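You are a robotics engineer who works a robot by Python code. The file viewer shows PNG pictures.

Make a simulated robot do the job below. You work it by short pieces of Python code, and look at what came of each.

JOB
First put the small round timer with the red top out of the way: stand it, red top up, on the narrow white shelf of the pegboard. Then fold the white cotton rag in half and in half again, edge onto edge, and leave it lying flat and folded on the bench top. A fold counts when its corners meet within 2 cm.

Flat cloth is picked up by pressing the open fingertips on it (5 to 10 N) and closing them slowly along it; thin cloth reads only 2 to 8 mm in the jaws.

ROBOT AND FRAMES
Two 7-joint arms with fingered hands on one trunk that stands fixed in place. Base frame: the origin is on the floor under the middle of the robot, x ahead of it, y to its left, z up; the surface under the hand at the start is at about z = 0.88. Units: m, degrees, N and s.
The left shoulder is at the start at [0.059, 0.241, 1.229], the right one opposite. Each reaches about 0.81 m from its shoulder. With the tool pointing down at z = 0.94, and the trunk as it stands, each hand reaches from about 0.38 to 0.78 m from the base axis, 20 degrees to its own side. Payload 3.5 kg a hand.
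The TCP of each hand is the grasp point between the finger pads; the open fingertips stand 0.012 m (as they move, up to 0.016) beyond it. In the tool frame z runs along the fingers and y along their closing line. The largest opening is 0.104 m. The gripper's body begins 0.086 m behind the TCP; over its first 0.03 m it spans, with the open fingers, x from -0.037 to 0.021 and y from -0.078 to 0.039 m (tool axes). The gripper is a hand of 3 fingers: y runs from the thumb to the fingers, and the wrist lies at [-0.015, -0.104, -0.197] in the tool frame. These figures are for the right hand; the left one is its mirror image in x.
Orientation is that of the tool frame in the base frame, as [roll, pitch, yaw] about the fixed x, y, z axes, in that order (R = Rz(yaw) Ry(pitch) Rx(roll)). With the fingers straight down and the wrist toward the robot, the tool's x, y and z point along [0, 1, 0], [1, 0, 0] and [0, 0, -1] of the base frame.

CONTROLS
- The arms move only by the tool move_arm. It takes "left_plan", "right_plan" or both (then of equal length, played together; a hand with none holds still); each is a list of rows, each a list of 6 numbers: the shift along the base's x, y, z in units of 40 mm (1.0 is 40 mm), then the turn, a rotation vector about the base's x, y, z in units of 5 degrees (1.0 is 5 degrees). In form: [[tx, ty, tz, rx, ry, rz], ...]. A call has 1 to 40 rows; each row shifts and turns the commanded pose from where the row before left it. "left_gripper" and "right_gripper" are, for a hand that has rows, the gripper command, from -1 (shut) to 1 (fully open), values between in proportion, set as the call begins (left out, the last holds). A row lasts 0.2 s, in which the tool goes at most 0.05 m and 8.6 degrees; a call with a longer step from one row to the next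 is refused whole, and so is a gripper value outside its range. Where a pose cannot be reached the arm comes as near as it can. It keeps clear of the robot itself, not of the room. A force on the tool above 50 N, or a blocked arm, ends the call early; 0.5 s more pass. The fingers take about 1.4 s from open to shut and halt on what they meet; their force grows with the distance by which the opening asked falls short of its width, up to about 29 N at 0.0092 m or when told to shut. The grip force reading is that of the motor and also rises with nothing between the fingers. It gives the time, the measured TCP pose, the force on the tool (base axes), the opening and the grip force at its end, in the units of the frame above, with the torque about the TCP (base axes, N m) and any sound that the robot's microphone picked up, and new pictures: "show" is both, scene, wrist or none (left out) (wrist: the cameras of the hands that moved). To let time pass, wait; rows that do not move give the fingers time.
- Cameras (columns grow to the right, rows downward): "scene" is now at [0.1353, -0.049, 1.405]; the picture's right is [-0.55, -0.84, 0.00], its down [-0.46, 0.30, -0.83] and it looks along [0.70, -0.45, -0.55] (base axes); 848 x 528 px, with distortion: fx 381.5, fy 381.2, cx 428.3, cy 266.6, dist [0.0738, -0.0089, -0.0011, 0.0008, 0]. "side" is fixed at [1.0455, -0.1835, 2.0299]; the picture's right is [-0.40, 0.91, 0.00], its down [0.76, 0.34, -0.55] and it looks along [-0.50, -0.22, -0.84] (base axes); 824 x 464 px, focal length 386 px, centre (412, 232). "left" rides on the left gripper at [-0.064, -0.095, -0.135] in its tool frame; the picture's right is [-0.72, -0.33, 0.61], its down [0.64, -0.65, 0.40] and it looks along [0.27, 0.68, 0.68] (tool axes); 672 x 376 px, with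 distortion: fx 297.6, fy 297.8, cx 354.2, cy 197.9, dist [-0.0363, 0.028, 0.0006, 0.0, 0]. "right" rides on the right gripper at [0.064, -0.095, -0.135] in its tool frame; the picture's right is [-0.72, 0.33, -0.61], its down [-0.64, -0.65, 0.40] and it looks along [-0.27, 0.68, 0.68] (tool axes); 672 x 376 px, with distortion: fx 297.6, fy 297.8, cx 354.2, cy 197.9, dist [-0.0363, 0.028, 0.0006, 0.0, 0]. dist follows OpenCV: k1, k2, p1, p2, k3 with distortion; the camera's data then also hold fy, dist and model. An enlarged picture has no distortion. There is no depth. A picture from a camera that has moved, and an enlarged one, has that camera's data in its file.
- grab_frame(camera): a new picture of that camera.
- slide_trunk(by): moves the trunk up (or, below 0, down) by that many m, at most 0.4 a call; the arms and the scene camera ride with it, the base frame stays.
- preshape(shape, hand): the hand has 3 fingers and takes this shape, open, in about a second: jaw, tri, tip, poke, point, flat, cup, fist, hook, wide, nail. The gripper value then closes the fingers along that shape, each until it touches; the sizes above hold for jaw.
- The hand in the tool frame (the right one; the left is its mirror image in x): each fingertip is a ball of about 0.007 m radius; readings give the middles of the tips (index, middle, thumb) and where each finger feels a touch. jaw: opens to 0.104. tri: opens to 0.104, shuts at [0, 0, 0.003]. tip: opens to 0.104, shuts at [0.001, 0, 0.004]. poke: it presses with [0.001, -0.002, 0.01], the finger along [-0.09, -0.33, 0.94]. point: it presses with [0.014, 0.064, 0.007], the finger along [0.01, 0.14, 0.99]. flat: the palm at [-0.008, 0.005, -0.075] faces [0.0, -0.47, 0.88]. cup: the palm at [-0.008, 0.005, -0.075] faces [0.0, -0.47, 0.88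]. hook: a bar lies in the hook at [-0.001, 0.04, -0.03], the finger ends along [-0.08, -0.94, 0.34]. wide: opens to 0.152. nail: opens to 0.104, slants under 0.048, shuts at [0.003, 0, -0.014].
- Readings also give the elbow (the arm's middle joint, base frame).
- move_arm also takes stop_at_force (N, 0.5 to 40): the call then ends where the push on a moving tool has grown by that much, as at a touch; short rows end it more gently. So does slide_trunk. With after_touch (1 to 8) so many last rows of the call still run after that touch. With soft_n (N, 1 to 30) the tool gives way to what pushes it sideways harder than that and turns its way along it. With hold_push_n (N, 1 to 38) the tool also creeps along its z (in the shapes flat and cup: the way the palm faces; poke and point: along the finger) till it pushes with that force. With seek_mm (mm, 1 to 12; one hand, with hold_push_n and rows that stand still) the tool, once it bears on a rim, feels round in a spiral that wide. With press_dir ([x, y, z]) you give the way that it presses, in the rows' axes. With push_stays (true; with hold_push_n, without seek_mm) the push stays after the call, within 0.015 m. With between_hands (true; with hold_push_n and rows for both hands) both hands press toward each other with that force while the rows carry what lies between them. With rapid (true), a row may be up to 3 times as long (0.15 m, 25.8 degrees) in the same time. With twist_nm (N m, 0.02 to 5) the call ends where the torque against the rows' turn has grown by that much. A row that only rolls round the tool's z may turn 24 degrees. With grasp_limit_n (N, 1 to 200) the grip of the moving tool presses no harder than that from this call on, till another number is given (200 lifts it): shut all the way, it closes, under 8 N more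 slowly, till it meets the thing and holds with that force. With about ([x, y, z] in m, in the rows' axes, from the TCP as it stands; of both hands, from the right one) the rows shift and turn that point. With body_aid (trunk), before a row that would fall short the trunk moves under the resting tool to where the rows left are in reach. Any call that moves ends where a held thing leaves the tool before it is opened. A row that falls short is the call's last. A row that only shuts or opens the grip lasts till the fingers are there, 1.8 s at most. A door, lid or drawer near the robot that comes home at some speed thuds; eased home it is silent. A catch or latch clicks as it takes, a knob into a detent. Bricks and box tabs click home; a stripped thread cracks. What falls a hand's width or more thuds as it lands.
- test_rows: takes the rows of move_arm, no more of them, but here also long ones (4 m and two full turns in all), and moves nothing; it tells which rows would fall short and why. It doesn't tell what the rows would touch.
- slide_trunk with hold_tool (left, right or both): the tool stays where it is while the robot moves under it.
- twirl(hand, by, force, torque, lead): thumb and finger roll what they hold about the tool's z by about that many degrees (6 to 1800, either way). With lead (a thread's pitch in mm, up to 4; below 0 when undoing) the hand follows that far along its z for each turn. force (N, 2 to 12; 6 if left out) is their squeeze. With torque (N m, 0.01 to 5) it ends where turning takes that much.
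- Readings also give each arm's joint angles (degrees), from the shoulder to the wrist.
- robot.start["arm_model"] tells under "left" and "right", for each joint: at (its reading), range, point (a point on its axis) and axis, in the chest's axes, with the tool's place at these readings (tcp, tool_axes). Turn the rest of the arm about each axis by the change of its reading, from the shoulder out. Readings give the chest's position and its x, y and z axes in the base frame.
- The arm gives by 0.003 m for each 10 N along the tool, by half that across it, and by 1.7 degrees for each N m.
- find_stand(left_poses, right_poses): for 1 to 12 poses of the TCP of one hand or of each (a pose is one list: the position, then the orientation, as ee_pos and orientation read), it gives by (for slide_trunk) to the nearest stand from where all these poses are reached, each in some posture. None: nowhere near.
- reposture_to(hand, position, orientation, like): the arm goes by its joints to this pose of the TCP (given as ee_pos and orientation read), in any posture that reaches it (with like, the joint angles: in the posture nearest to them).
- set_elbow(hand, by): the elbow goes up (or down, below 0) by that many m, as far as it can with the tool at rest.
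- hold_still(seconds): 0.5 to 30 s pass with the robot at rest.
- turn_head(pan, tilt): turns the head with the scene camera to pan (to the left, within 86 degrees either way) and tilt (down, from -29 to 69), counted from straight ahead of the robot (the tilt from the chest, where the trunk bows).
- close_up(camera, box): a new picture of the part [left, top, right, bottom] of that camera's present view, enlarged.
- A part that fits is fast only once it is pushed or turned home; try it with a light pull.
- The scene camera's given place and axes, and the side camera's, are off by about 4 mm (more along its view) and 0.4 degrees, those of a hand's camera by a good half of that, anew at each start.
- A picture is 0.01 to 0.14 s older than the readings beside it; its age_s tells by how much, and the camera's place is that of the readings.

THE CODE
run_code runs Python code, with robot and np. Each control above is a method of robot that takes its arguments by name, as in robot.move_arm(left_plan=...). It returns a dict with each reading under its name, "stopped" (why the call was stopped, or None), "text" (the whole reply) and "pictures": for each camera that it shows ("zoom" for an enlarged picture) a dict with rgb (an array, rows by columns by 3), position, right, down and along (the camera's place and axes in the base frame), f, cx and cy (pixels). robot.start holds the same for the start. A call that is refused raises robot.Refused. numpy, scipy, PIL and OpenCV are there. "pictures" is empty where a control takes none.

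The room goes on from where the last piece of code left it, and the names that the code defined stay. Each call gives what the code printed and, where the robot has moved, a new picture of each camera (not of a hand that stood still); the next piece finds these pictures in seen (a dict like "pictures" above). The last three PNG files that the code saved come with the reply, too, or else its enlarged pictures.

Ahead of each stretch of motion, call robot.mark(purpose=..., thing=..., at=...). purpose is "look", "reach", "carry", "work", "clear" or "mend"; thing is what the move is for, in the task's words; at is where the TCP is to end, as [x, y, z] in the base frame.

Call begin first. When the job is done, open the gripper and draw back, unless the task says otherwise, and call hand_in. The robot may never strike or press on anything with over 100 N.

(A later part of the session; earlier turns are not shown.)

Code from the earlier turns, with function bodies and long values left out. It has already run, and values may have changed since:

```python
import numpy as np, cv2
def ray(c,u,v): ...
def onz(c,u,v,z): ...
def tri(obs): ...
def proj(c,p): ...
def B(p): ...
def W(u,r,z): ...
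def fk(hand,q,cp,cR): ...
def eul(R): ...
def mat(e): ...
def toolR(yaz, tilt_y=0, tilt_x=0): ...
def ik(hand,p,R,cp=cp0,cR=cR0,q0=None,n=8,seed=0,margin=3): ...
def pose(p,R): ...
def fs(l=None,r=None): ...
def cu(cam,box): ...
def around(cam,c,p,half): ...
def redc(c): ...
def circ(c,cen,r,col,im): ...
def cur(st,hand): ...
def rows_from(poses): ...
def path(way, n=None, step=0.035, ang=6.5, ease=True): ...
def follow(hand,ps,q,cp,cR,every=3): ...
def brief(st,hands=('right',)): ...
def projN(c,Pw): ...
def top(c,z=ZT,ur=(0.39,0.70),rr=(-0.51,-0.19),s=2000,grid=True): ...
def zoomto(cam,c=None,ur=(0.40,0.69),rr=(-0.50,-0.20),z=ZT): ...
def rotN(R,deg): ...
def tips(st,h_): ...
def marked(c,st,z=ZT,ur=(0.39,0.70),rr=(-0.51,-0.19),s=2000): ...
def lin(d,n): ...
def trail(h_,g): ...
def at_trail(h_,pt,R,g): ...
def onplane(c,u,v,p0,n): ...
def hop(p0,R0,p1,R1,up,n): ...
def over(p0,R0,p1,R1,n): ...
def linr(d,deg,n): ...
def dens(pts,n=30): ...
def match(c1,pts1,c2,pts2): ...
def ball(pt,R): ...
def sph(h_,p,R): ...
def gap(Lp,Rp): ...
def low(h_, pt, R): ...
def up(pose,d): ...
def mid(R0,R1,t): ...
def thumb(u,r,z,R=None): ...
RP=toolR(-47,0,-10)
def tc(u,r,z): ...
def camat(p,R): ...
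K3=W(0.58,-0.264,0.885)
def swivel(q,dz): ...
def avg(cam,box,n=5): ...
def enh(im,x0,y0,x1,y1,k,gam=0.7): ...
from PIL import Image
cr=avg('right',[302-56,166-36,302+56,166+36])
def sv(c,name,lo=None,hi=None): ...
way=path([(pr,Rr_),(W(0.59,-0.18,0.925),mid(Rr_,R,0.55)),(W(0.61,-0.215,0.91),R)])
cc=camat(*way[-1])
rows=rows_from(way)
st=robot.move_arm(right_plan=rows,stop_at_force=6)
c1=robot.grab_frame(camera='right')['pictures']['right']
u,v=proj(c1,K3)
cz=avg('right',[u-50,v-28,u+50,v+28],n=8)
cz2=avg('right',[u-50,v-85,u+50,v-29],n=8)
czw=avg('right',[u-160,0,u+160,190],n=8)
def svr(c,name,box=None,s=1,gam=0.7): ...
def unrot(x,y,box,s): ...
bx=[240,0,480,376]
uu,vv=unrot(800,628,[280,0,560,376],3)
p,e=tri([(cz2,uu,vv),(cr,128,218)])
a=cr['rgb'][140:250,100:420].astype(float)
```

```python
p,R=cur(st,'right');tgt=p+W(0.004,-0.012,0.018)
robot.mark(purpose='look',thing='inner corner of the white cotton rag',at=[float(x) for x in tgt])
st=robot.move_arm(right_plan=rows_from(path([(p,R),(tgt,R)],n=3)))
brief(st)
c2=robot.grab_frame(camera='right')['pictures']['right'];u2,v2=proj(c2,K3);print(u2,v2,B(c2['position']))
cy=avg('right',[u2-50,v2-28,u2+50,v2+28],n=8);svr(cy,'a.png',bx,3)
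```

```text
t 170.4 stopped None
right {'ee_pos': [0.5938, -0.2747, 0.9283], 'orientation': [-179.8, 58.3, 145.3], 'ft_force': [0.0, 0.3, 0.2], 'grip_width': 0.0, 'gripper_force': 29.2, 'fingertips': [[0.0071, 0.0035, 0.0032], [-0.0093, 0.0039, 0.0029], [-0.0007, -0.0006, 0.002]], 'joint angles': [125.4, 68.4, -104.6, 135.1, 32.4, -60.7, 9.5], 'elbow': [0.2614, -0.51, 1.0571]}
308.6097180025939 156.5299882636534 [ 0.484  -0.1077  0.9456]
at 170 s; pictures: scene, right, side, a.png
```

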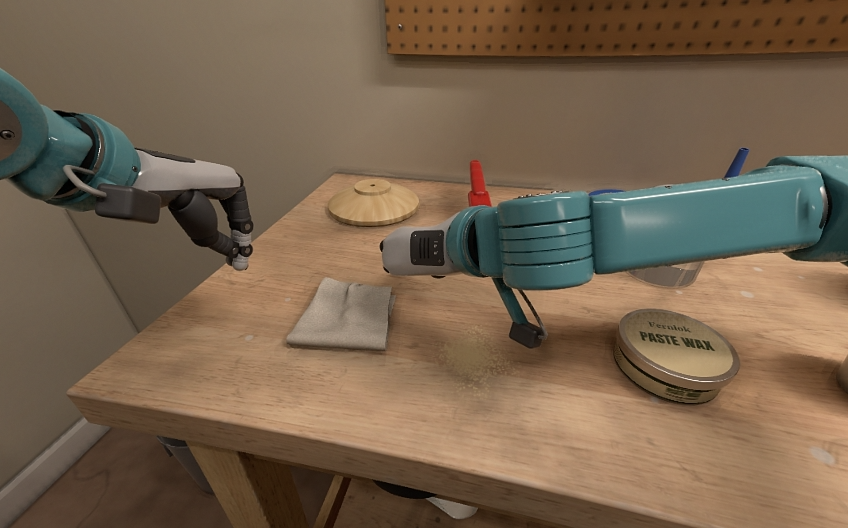

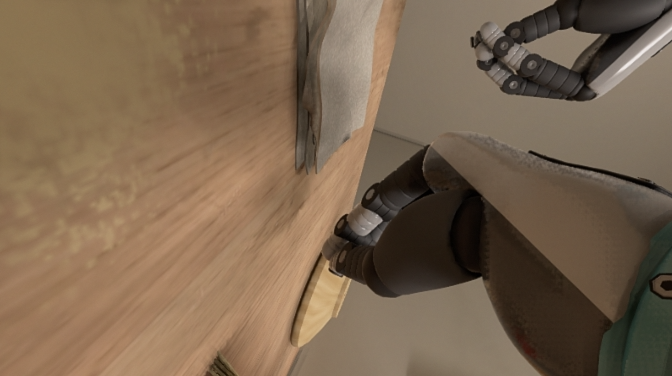

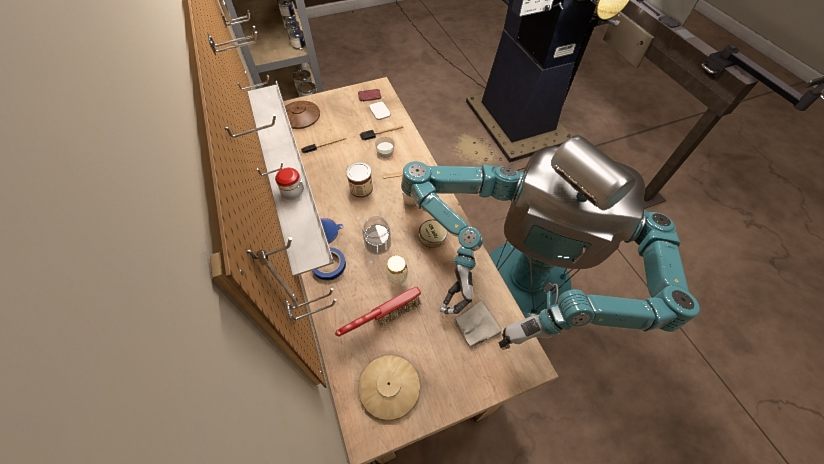

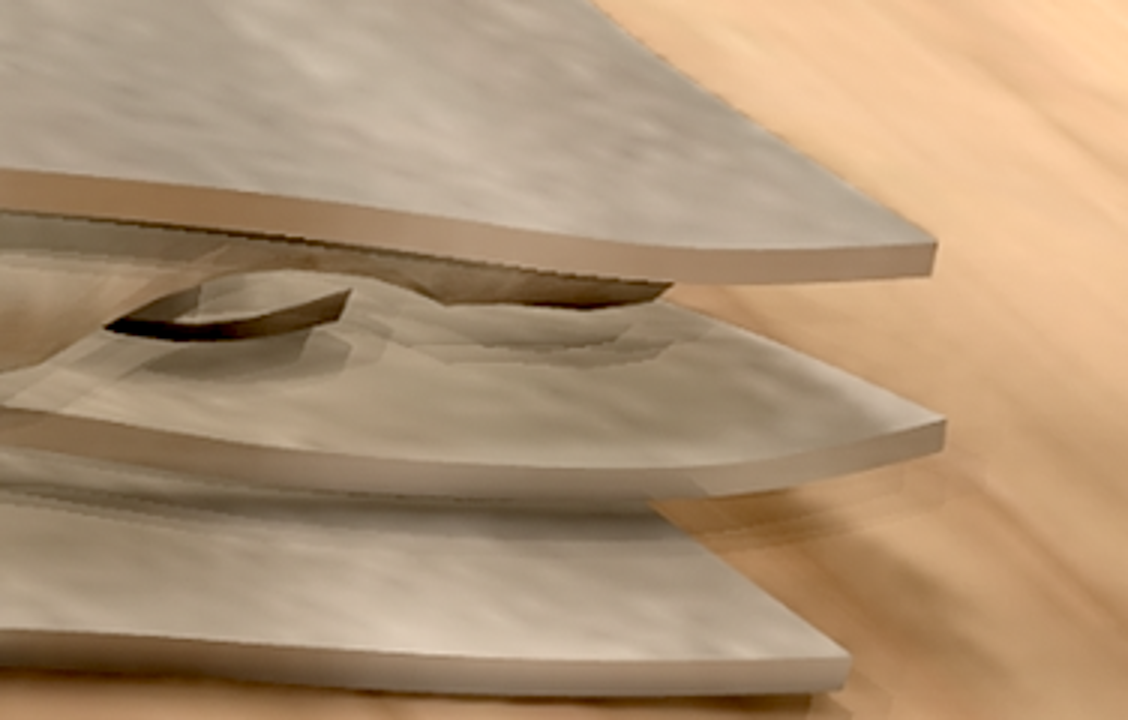

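```python
A1=dict(top=(928,247),second=(932,442),bottom=(848,630),ear=(362,295))
A2=dict(top=(935,259),second=(944,435),bottom=(847,672),ear=(346,304))
A0=dict(top=(391,194),second=(397,216),bottom=(361,262))
Pk={k:tri([(cz,*unrot(*A1[k],bx,3)),(cr,*A0[k])])[0] for k in A0}
res=np.array([proj(cy,Pk[k])-np.array(unrot(*A2[k],bx,3)) for k in A0]);res1=np.array([proj(cz,Pk[k])-np.array(unrot(*A1[k],bx,3)) for k in A0]);print(res,res1)
p_,e=tri([(cz,*(np.array(unrot(*A1['ear'],bx,3))+res1.mean(0))),(cy,*(np.array(unrot(*A2['ear'],bx,3))+res.mean(0)))]);Pk['ear']=p_;print(B(p_),e)
import itertools
for a,b in itertools.combinations(Pk,2): d=Pk[a]-Pk[b];print(a,b,round(np.linalg.norm(d[:2])*1e3,1),round(np.linalg.norm(d)*1e3,1))
cyw=avg('right',[u2-160,0,u2+160,190],n=8);svr(cyw,'b.png',[280,0,520,376],3)
```

```text
[[-5.7268 -2.0685]
 [-6.6691 -0.3595]
 [-9.0619 -1.4447]] [[ 1.1662 -2.362 ]
 [ 0.573  -1.115 ]
 [ 0.8261 -1.635 ]]
[ 0.5688 -0.2607  0.8882] [0.0002, 0.0002]
top second 7.8 10.8
top bottom 5.7 12.7
top ear 16.3 18.0
second bottom 13.0 13.5
second ear 19.8 19.8
bottom ear 19.1 19.4
at 170 s; pictures: b.png
```

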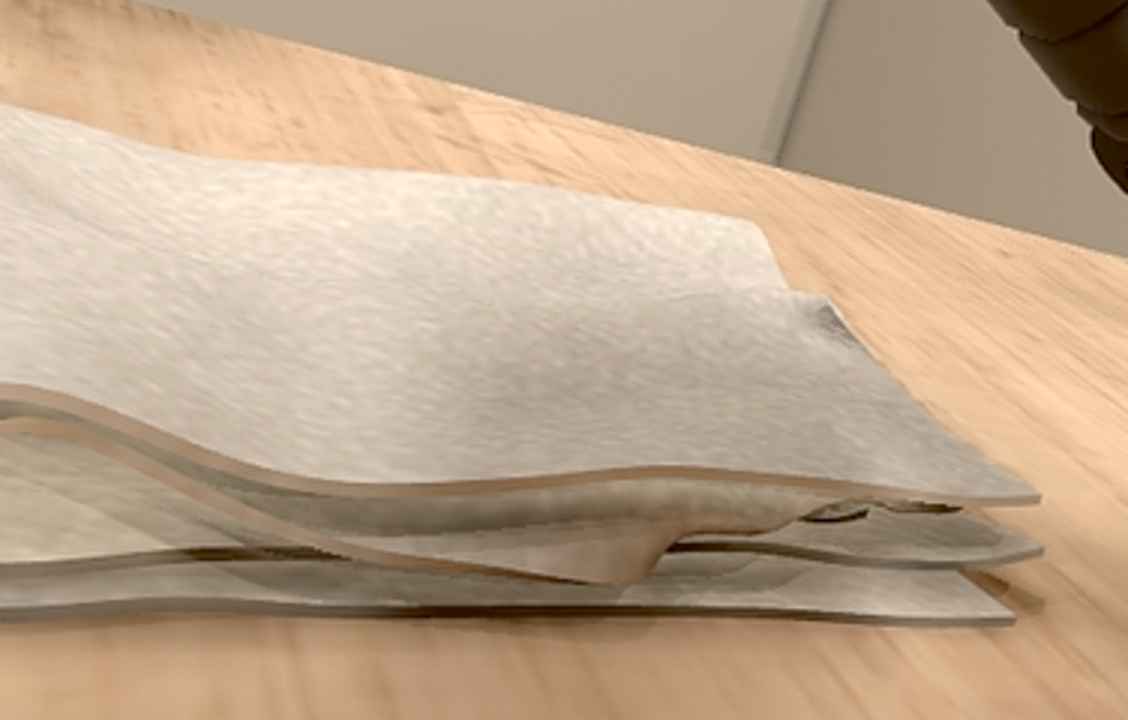

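```python
pl,Rl=cur(st,'left');print(B(pl),[B(t) for t in tips(st,'left')])
pr,Rr_=cur(st,'right')
for dR in (0,0.02,0.04):
  for Rx in (RP,toolR(-47,-15,-10),toolR(-47,15,-10),toolR(-60,0,-10),toolR(-30,0,-10),toolR(-47,0,-25)):
    ft=np.array(st['left_fingertips']);w=(Rx@ft.T).T;i=w[:,2].argmin()
    P=W(0.541,-0.247,0.8905)-w[i]
    print(dR,i,np.round([B(x-w[i]) for x in w],4).tolist(),gap((P,Rx),(pr+W(0,dR,0),Rr_)))
# triangulate with scene for absolute position
cs=avg('scene',[356,270,416,360],n=6);sv(cs,'a.png')
for k in Pk: print(k,proj(cs,Pk[k]))
```

```text
[ 0.5    -0.3966  0.9706] [array([ 0.4947, -0.3913,  0.97  ]), array([ 0.5033, -0.4052,  0.968 ]), array([ 0.5082, -0.3968,  0.9729])]
0 1 [[-0.0085, 0.0139, 0.0019], [0.0, 0.0, 0.0], [0.0049, 0.0084, 0.005]] (-0.037, (16, 16))
0 1 [[-0.0085, 0.0129, 0.0055], [0.0, 0.0, 0.0], [0.005, 0.0068, 0.0069]] (-0.0132, (5, 10))
0 0 [[0.0, 0.0, 0.0], [0.0085, -0.0139, 0.0018], [0.0134, -0.0045, 0.0045]] (-0.0484, (16, 16))
0 1 [[-0.0115, 0.0116, 0.0019], [0.0, 0.0, 0.0], [0.0029, 0.0093, 0.005]] (-0.0347, (16, 16))
0 1 [[-0.0041, 0.0158, 0.0019], [0.0, 0.0, 0.0], [0.0072, 0.0066, 0.005]] (-0.0398, (16, 16))
0 0 [[0.0, 0.0, 0.0], [0.0088, -0.0139, 0.0002], [0.0122, -0.0056, 0.0064]] (-0.0181, (16, 16))
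0.02 1 [[-0.0085, 0.0139, 0.0019], [0.0, 0.0, 0.0], [0.0049, 0.0084, 0.005]] (-0.0176, (16, 16))
0.02 1 [[-0.0085, 0.0129, 0.0055], [0.0, 0.0, 0.0], [0.005, 0.0068, 0.0069]] (-0.0091, (3, 3))
0.02 0 [[0.0, 0.0, 0.0], [0.0085, -0.0139, 0.0018], [0.0134, -0.0045, 0.0045]] (-0.0291, (16, 16))
0.02 1 [[-0.0115, 0.0116, 0.0019], [0.0, 0.0, 0.0], [0.0029, 0.0093, 0.005]] (-0.0153, (16, 16))
0.02 1 [[-0.0041, 0.0158, 0.0019], [0.0, 0.0, 0.0], [0.0072, 0.0066, 0.005]] (-0.0204, (16, 16))
0.02 0 [[0.0, 0.0, 0.0], [0.0088, -0.0139, 0.0002], [0.0122, -0.0056, 0.0064]] (-0.0136, (5, 11))
0.04 1 [[-0.0085, 0.0139, 0.0019], [0.0, 0.0, 0.0], [0.0049, 0.0084, 0.005]] (-0.008, (5, 10))
0.04 1 [[-0.0085, 0.0129, 0.0055], [0.0, 0.0, 0.0], [0.005, 0.0068, 0.0069]] (0.0078, (3, 3))
0.04 0 [[0.0, 0.0, 0.0], [0.0085, -0.0139, 0.0018], [0.0134, -0.0045, 0.0045]] (-0.0161, (16, 11))
0.04 1 [[-0.0115, 0.0116, 0.0019], [0.0, 0.0, 0.0], [0.0029, 0.0093, 0.005]] (-0.0116, (5, 11))
0.04 1 [[-0.0041, 0.0158, 0.0019], [0.0, 0.0, 0.0], [0.0072, 0.0066, 0.005]] (-0.0053, (16, 11))
0.04 0 [[0.0, 0.0, 0.0], [0.0088, -0.0139, 0.0002], [0.0122, -0.0056, 0.0064]] (0.0049, (5, 11))
top [487.7813 102.2819]
second [475.9299 110.0098]
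bottom [511.571  149.6301]
ear [430.7105 158.9234]
at 170 s; pictures: a.png
```

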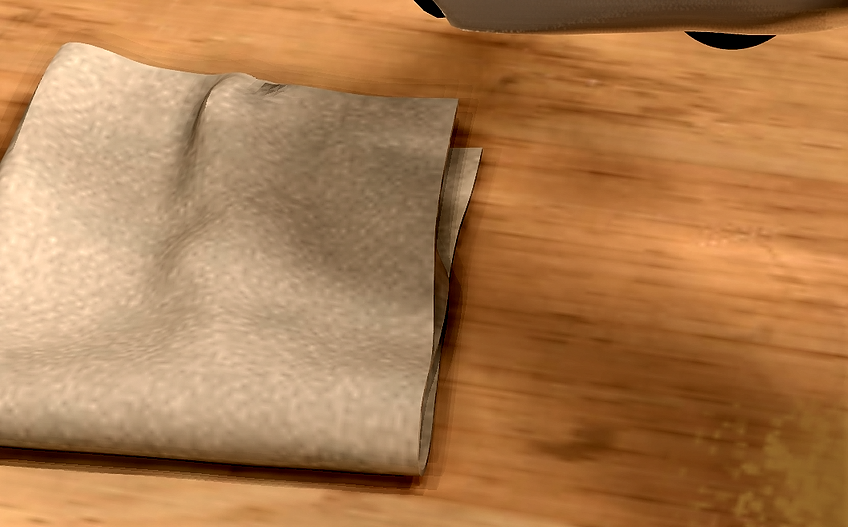

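```python
def curve_tri(ca,pts_a,cb,poly_b,offb=(0,0)):
    from scipy.interpolate import interp1d
    pb=np.array(poly_b,float)+offb;t=np.linspace(0,len(pb)-1,400);pb=interp1d(np.arange(len(pb)),pb,axis=0)(t)
    out=[]
    for a in pts_a:
        rs=[tri([(ca,*a),(cb,*b)]) for b in pb[::2]]
        o,d=ray(ca,*a)
        es=[np.linalg.norm(np.cross(r[0]-o,d)) for r in rs];i=int(np.argmin(es));out.append((B(rs[i][0]),round(es[i],5)))
    return out
b2=[280,0,560,376]
top_lo=[unrot(x,y,b2,3) for x,y in [(0,230),(200,248),(400,260),(600,264),(800,267),(950,280),(1120,312)]]
top_hi=[(0,165),(60,165),(130,164),(160,164),(200,168),(260,177),(320,187),(391,194)]
for r in curve_tri(cz2,top_lo,cr,top_hi): print('top',r)
l3_lo=[unrot(x,y,b2,3) for x,y in [(0,443),(200,497),(400,550),(600,600),(740,627),(825,625)]]
l3_hi=[(-60,190),(0,200),(50,209),(100,217),(128,219)]
for r in curve_tri(cz2,l3_lo,cr,l3_hi): print('l3',r)
l1_lo=[unrot(x,y,b2,3) for x,y in [(0,636),(300,662),(600,692),(900,730),(1120,757)]]
l1_hi=[(-60,217),(0,221),(100,228),(200,237),(300,251),(361,262)]
for r in curve_tri(cz2,l1_lo,cr,l1_hi): print('l1',r)
```

```text
top (array([ 0.5161, -0.2371,  0.8936]), np.float64(0.00066))
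top (array([ 0.5201, -0.2378,  0.894 ]), np.float64(0.0))
top (array([ 0.5253, -0.2393,  0.8944]), np.float64(3e-05))
top (array([ 0.5306, -0.2405,  0.8951]), np.float64(5e-05))
top (array([ 0.5362, -0.2419,  0.8958]), np.float64(3e-05))
top (array([ 0.5409, -0.2433,  0.8961]), np.float64(2e-05))
top (array([ 0.5465, -0.2448,  0.8959]), np.float64(3e-05))
l3 (array([ 0.5162, -0.2348,  0.8891]), np.float64(1e-05))
l3 (array([ 0.5214, -0.2362,  0.8883]), np.float64(0.0))
l3 (array([ 0.5269, -0.2376,  0.8875]), np.float64(2e-05))
l3 (array([ 0.5327, -0.2391,  0.8868]), np.float64(2e-05))
l3 (array([ 0.5371, -0.2405,  0.8863]), np.float64(1e-05))
l3 (array([ 0.5383, -0.2394,  0.8872]), np.float64(0.00058))
l1 (array([ 0.5179, -0.2364,  0.884 ]), np.float64(3e-05))
l1 (array([ 0.5255, -0.2379,  0.8841]), np.float64(1e-05))
l1 (array([ 0.5338, -0.2398,  0.8841]), np.float64(6e-05))
l1 (array([ 0.5429, -0.2418,  0.8839]), np.float64(1e-05))
l1 (array([ 0.5501, -0.2434,  0.8838]), np.float64(1e-05))
at 170 s; pictures: none, as the robot has not moved
```

```python
def lowL(u,r,z,Rx):
    ft=np.array(st['left_fingertips']);w=(Rx@ft.T).T;return (W(u,r,z)-w[w[:,2].argmin()],Rx)
for Rx in (RP,toolR(-47,-10,-10),toolR(-47,-15,-10)):
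    print([gap(lowL(u_,r_,z_,Rx),(pr,Rr_)) for u_,r_,z_ in ((0.51,-0.285,0.8965),(0.515,-0.282,0.8965),(0.515,-0.29,0.92),(0.51,-0.30,0.90))])
cl0=robot.grab_frame(camera='left')['pictures']['left'];ul,vl=proj(cl0,W(0.58,-0.352,0.89));print(ul,vl,B(cl0['position']))
cL=avg('left',[ul-56,vl-32,ul+56,vl+32]);sv(cL,'a.png')
cS0=avg('scene',[276,268,416,360],n=6);sv(cS0,'b.png')
cd0=robot.grab_frame(camera='side')['pictures']['side'];ud,vd=proj(cd0,W(0.54,-0.30,0.89));cD0=avg('side',[ud-68,vd-38,ud+68,vd+38],n=8);sv(cD0,'c.png')
```

```text
[(-0.0051, (4, 5)), (-0.0102, (4, 5)), (-0.0019, (3, 5)), (0.0085, (4, 5))]
[(0.0042, (4, 5)), (-0.0001, (4, 5)), (0.0059, (3, 5)), (0.0175, (3, 5))]
[(0.0089, (3, 5)), (0.0052, (3, 5)), (0.009, (2, 5)), (0.021, (3, 5))]
431.2382145427272 198.76695741368124 [ 0.383  -0.3376  1.0861]
at 170 s; pictures: a.png, b.png, c.png
```

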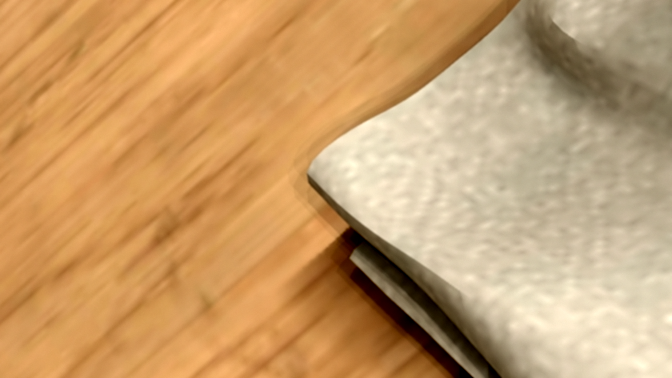

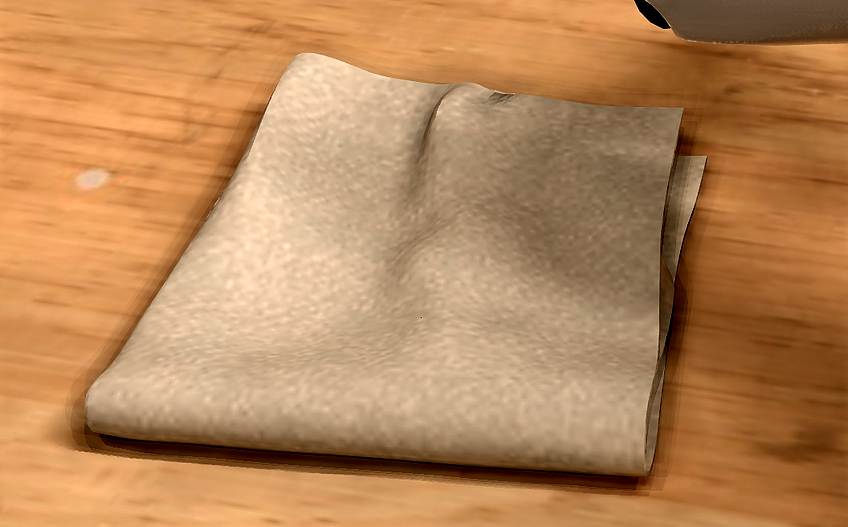

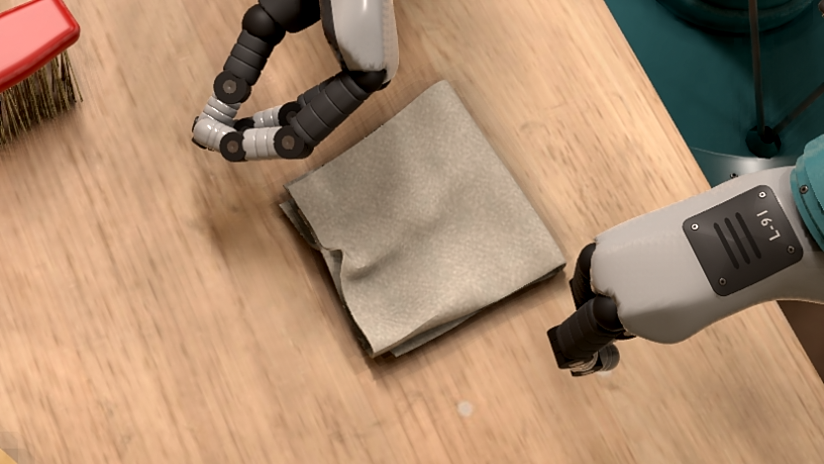

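```python
RT=toolR(-47,-15,-10)
pl,Rl=cur(st,'left');pr,Rr_=cur(st,'right')
wl=path([(pl,Rl),lowL(0.503,-0.305,0.935,mid(Rl,RT,0.8)),lowL(0.508,-0.288,0.908,RT),lowL(0.509,-0.287,0.897,RT)],n=9)
prt=W(0.609,-0.208,0.922)
wr=[(pr+(prt-pr)*min(1,i/4),Rr_) for i in range(10)]
print([gap(a,b)[0] for a,b in zip(wl,wr)])
rl,rr=rows_from(wl),rows_from(wr)
t=robot.test_rows(left_plan=rl,right_plan=rr);print(t['text'])
```

```text
[0.1167, 0.1123, 0.0994, 0.0839, 0.0706, 0.0546, 0.0403, 0.0286, 0.024, 0.0241]
every row is in reach
left fingertips at the last pose, as now bent (base frame): [[0.55, -0.159, 0.9], [0.565, -0.154, 0.894], [0.564, -0.163, 0.903]]
right fingertips at the last pose, as now bent (base frame): [[0.581, -0.28, 0.914], [0.587, -0.284, 0.928], [0.581, -0.285, 0.922]]
at 170 s; pictures: scene, side
```

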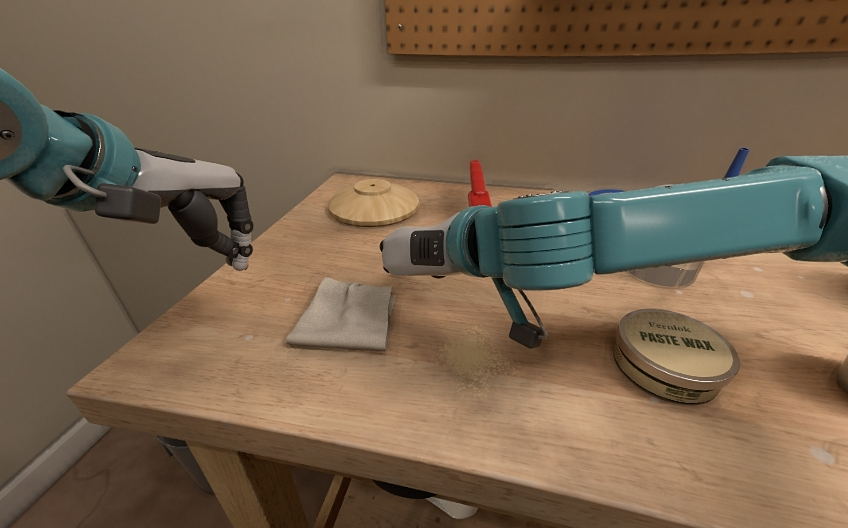

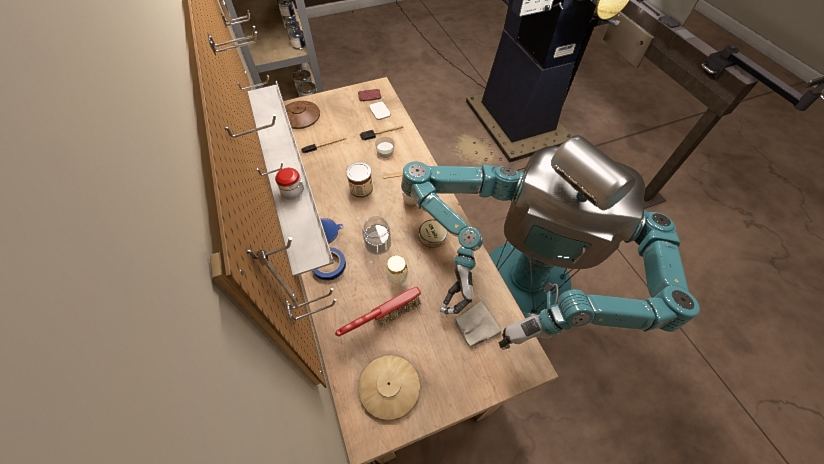

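```python
wl=path([(pl,Rl),lowL(0.503,-0.303,0.938,mid(Rl,RT,0.8)),lowL(0.508,-0.286,0.912,RT),lowL(0.509,-0.285,0.902,RT)],n=9)
rl=rows_from(wl)
robot.mark(purpose='mend',thing='top half of the white cotton rag',at=[float(x) for x in wl[-1][0]])
st=robot.move_arm(left_plan=rl,right_plan=rr)
brief(st,('left','right'));print([B(t) for t in tips(st,'left')])
def look(name='a.png',wide='b.png'):
    c=robot.grab_frame(camera='right')['pictures']['right'];u,v=proj(c,K3)
    z=avg('right',[u-50,v-28,u+50,v+28],n=6);svr(z,name,bx,3)
    w=avg('right',[u-160,0,u+160,190],n=4)
    if wide: svr(w,wide,[280,0,520,376],3)
    return z
cz3=look()
```

```text
t 172.7 stopped None
left {'ee_pos': [0.5563, -0.1608, 0.9026], 'orientation': [169.8, 15.0, 43.2], 'ft_force': [-0.4, -0.2, 0.3], 'grip_width': 0.0, 'gripper_force': 28.7, 'fingertips': [[-0.0059, -0.0047, 0.0008], [0.0112, 0.0022, 0.0026], [0.0015, 0.0089, -0.0013]], 'joint angles': [111.2, 7.3, -85.5, 87.5, 73.0, -49.7, 46.9], 'elbow': [0.4345, 0.2523, 1.0478]}
right {'ee_pos': [0.5795, -0.2832, 0.923], 'orientation': [-179.6, 58.3, 145.5], 'ft_force': [-0.2, 0.1, -0.2], 'grip_width': 0.0, 'gripper_force': 28.9, 'fingertips': [[0.0071, 0.0035, 0.0032], [-0.0093, 0.0039, 0.0029], [-0.0007, -0.0006, 0.002]], 'joint angles': [124.8, 72.1, -104.8, 138.3, 31.4, -60.5, 8.9], 'elbow': [0.2467, -0.5194, 1.0523]}
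[array([ 0.5024, -0.2737,  0.9026]), array([ 0.51  , -0.2898,  0.8976]), array([ 0.5157, -0.2816,  0.905 ])]
at 174 s; pictures: scene, right, left, side, a.png, b.png
```

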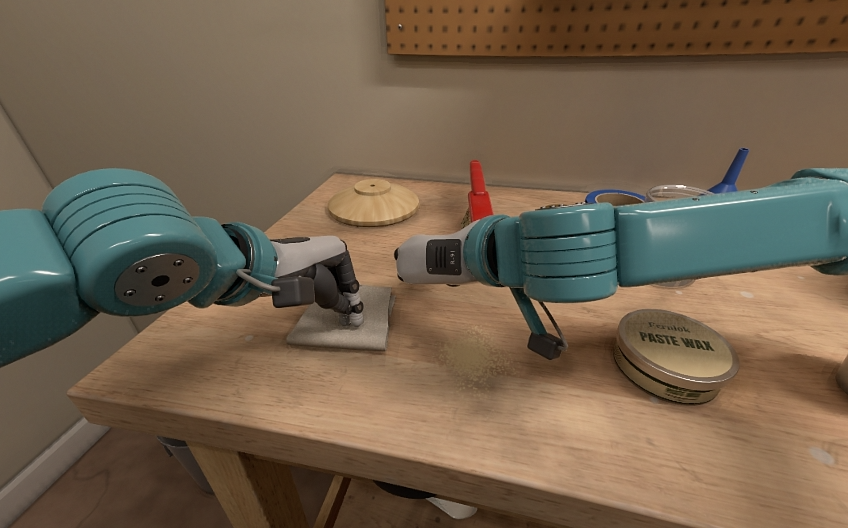

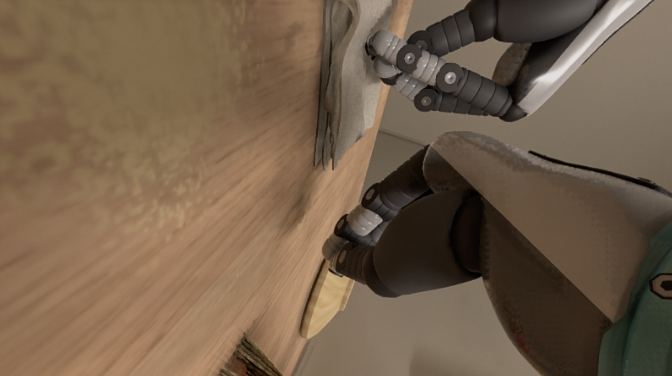

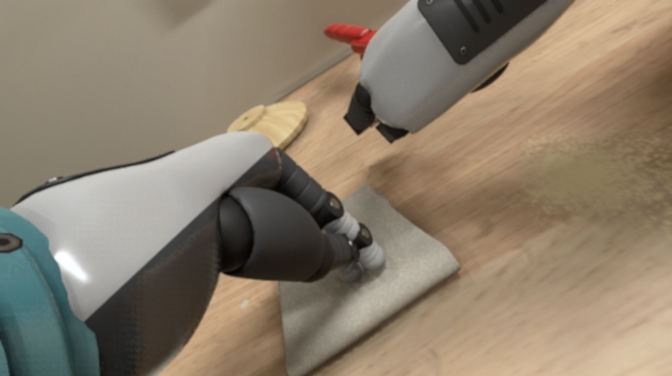

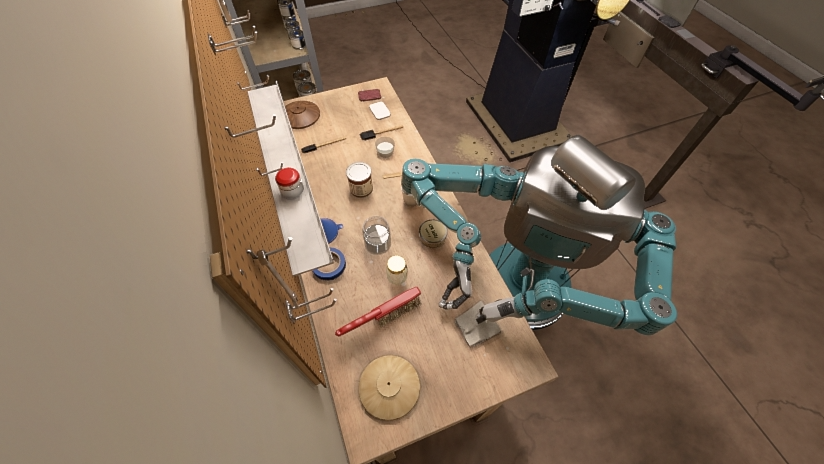

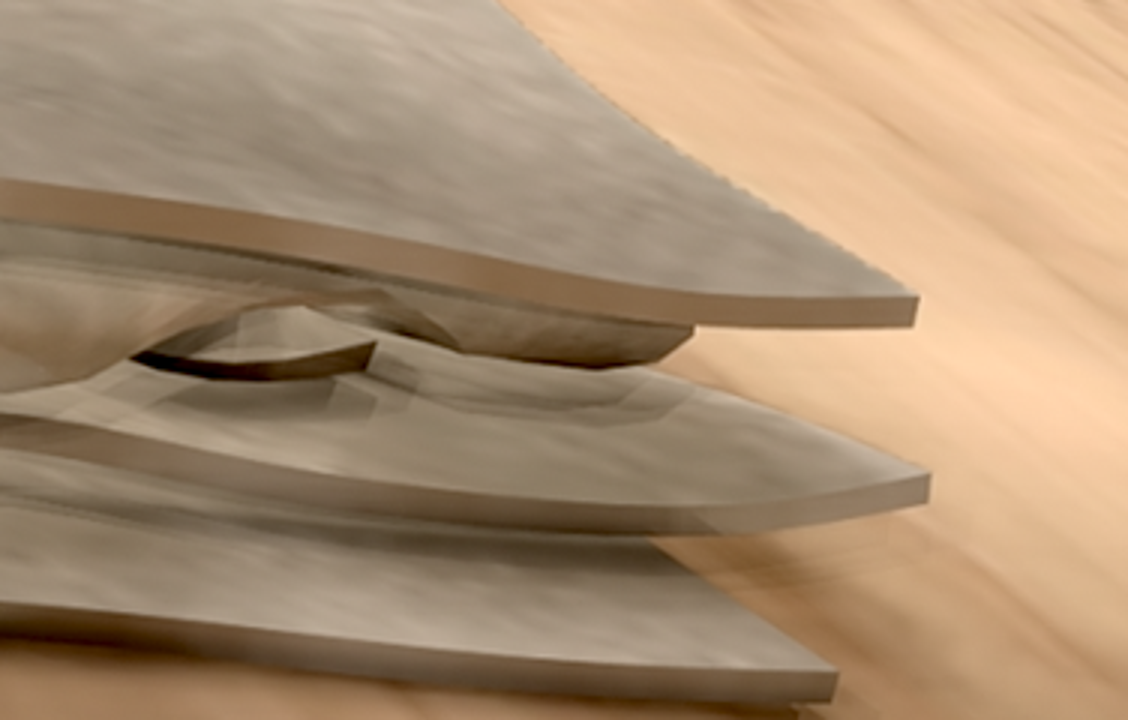

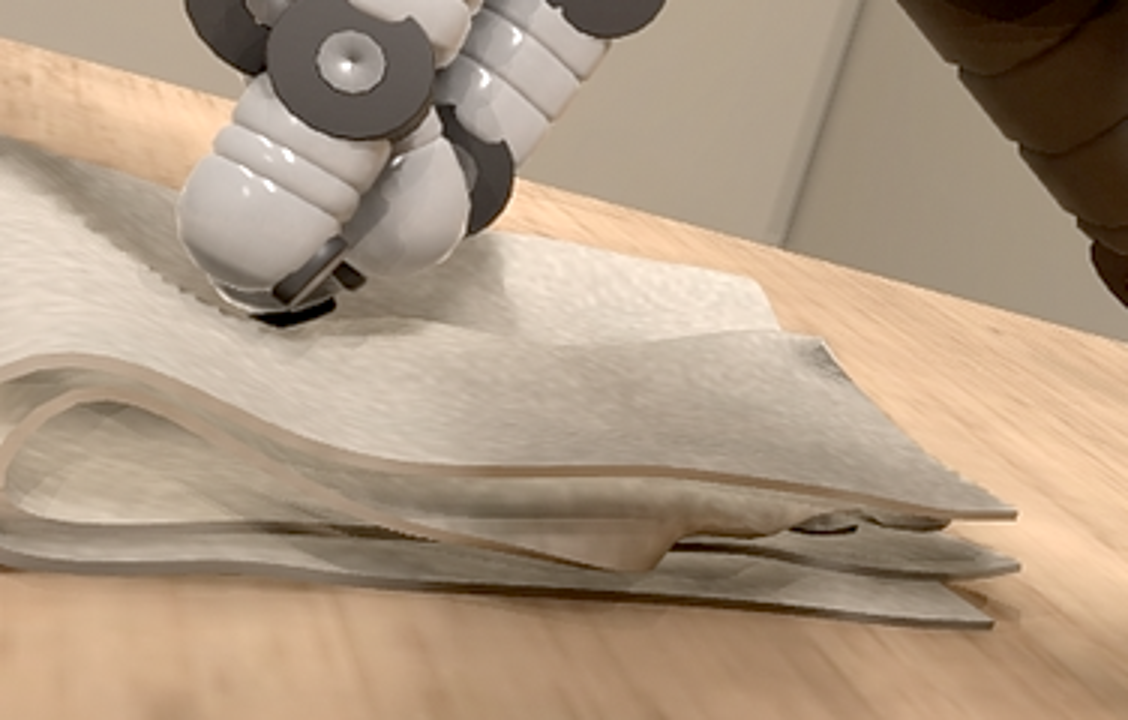

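```python
def stepL(ds):
    return [[float(x) for x in np.r_[W(*d)/0.04,0,0,0]] for d in ds]
p,_=cur(st,'left')
robot.mark(purpose='mend',thing='top half of the white cotton rag',at=[float(x) for x in p+W(0.0035,0.0025,-0.0025)])
st=robot.move_arm(left_plan=stepL([(0.0005,0.0003,-0.0018),(0.0015,0.0011,-0.0005),(0.0015,0.0011,-0.0002)]))
brief(st,('left',));print([B(t) for t in tips(st,'left')])
cz4=look()
```

```text
t 175.4 stopped None
left {'ee_pos': [0.5569, -0.1639, 0.9011], 'orientation': [169.9, 14.9, 43.1], 'ft_force': [0.3, -0.4, -1.1], 'grip_width': 0.0, 'gripper_force': 29.4, 'fingertips': [[-0.0064, -0.0028, 0.0022], [0.0117, 0.0016, 0.0033], [0.0021, 0.0103, -0.0011]], 'joint angles': [111.0, 6.5, -85.6, 86.8, 72.6, -49.6, 46.9], 'elbow': [0.4324, 0.2464, 1.0395]}
[array([ 0.5071, -0.2711,  0.9002]), array([ 0.5122, -0.2884,  0.8952]), array([ 0.5197, -0.2803,  0.9034])]
at 177 s; pictures: scene, left, side, a.png, b.png
```

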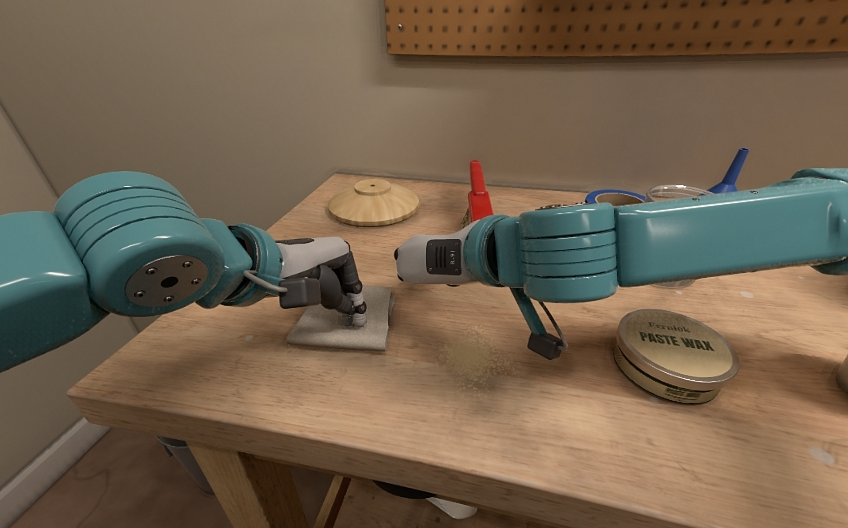

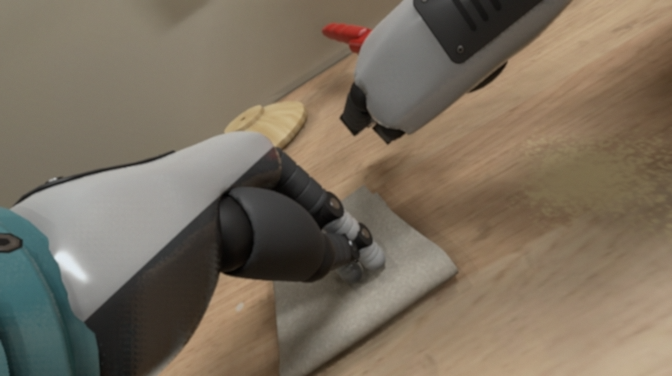

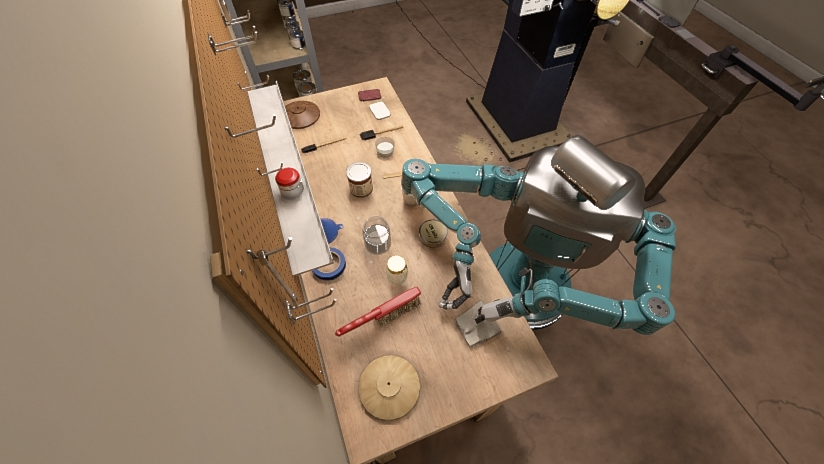

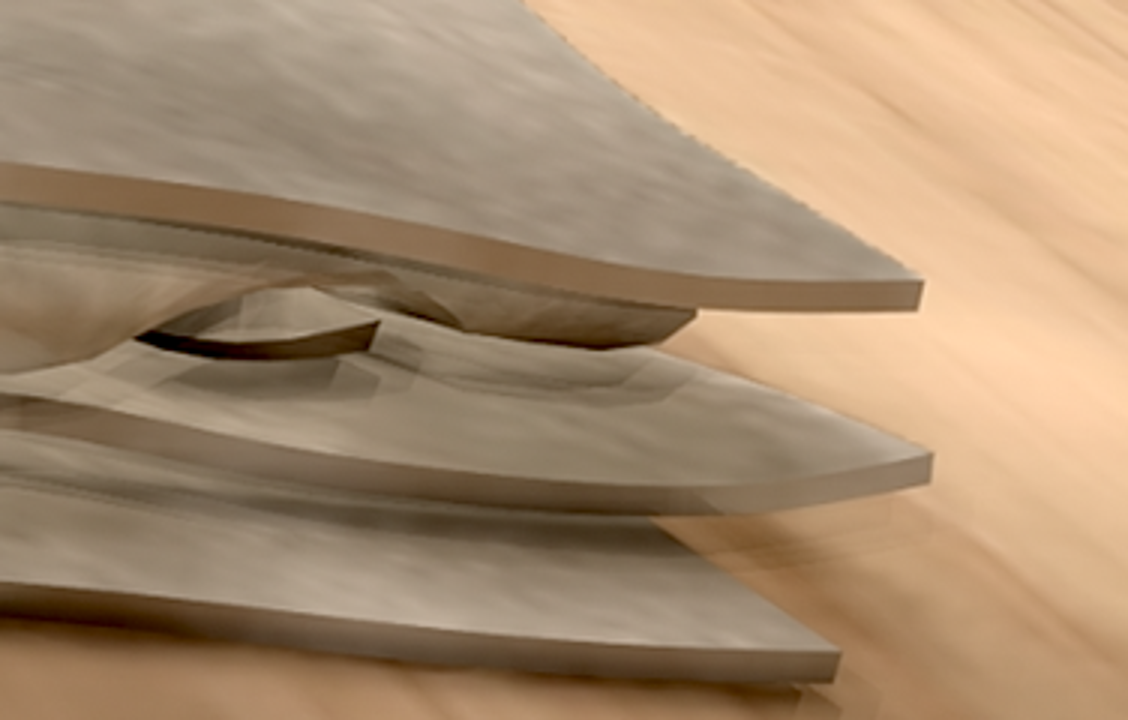

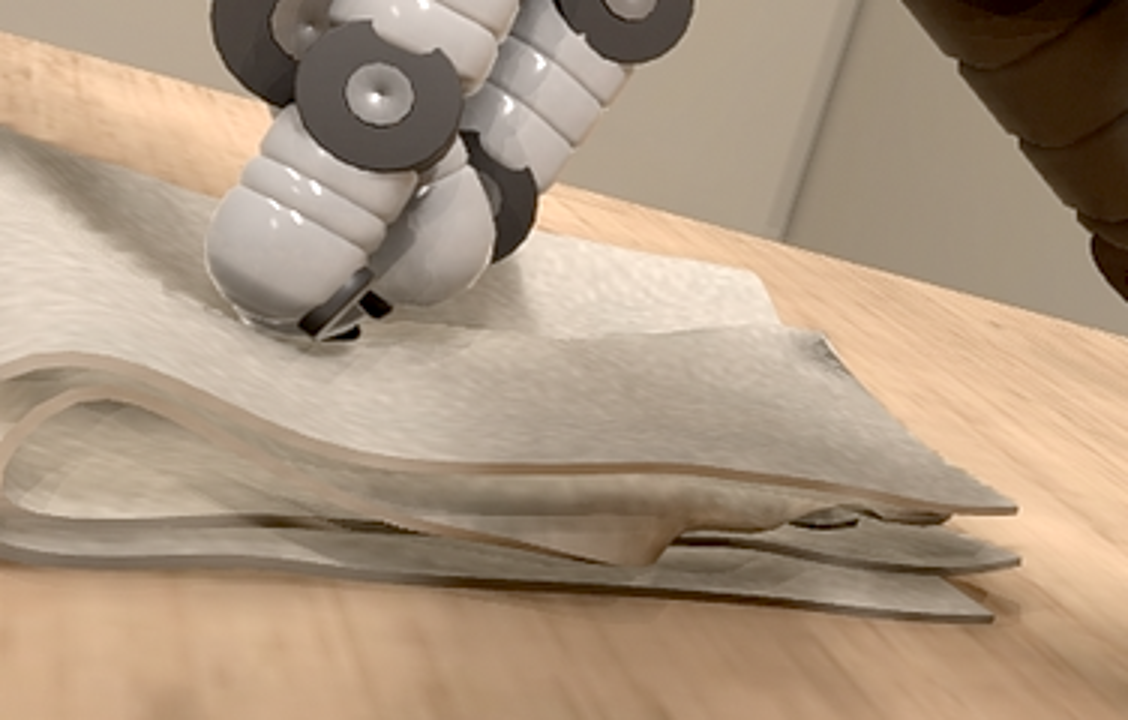

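```python
p,_=cur(st,'left')
robot.mark(purpose='mend',thing='top half of the white cotton rag',at=[float(x) for x in p+W(0.0035,0.0025,-0.002)])
st=robot.move_arm(left_plan=stepL([(0.0005,0.0003,-0.0016),(0.0015,0.0011,-0.0004),(0.0015,0.0011,0)]))
brief(st,('left',));print([B(t) for t in tips(st,'left')])
cz5=look()
```

```text
t 178.2 stopped None
left {'ee_pos': [0.5574, -0.1684, 0.9004], 'orientation': [169.9, 14.9, 43.1], 'ft_force': [-0.5, 0.1, -0.3], 'grip_width': 0.0, 'gripper_force': 28.6, 'fingertips': [[-0.0064, -0.0028, 0.0022], [0.0117, 0.0016, 0.0033], [0.0021, 0.0103, -0.0011]], 'joint angles': [110.8, 5.7, -85.6, 85.9, 72.4, -49.5, 46.8], 'elbow': [0.432, 0.2452, 1.0416]}
[array([ 0.5106, -0.2683,  0.8995]), array([ 0.5157, -0.2855,  0.8945]), array([ 0.5233, -0.2775,  0.9027])]
at 180 s; pictures: scene, left, side, a.png, b.png
```

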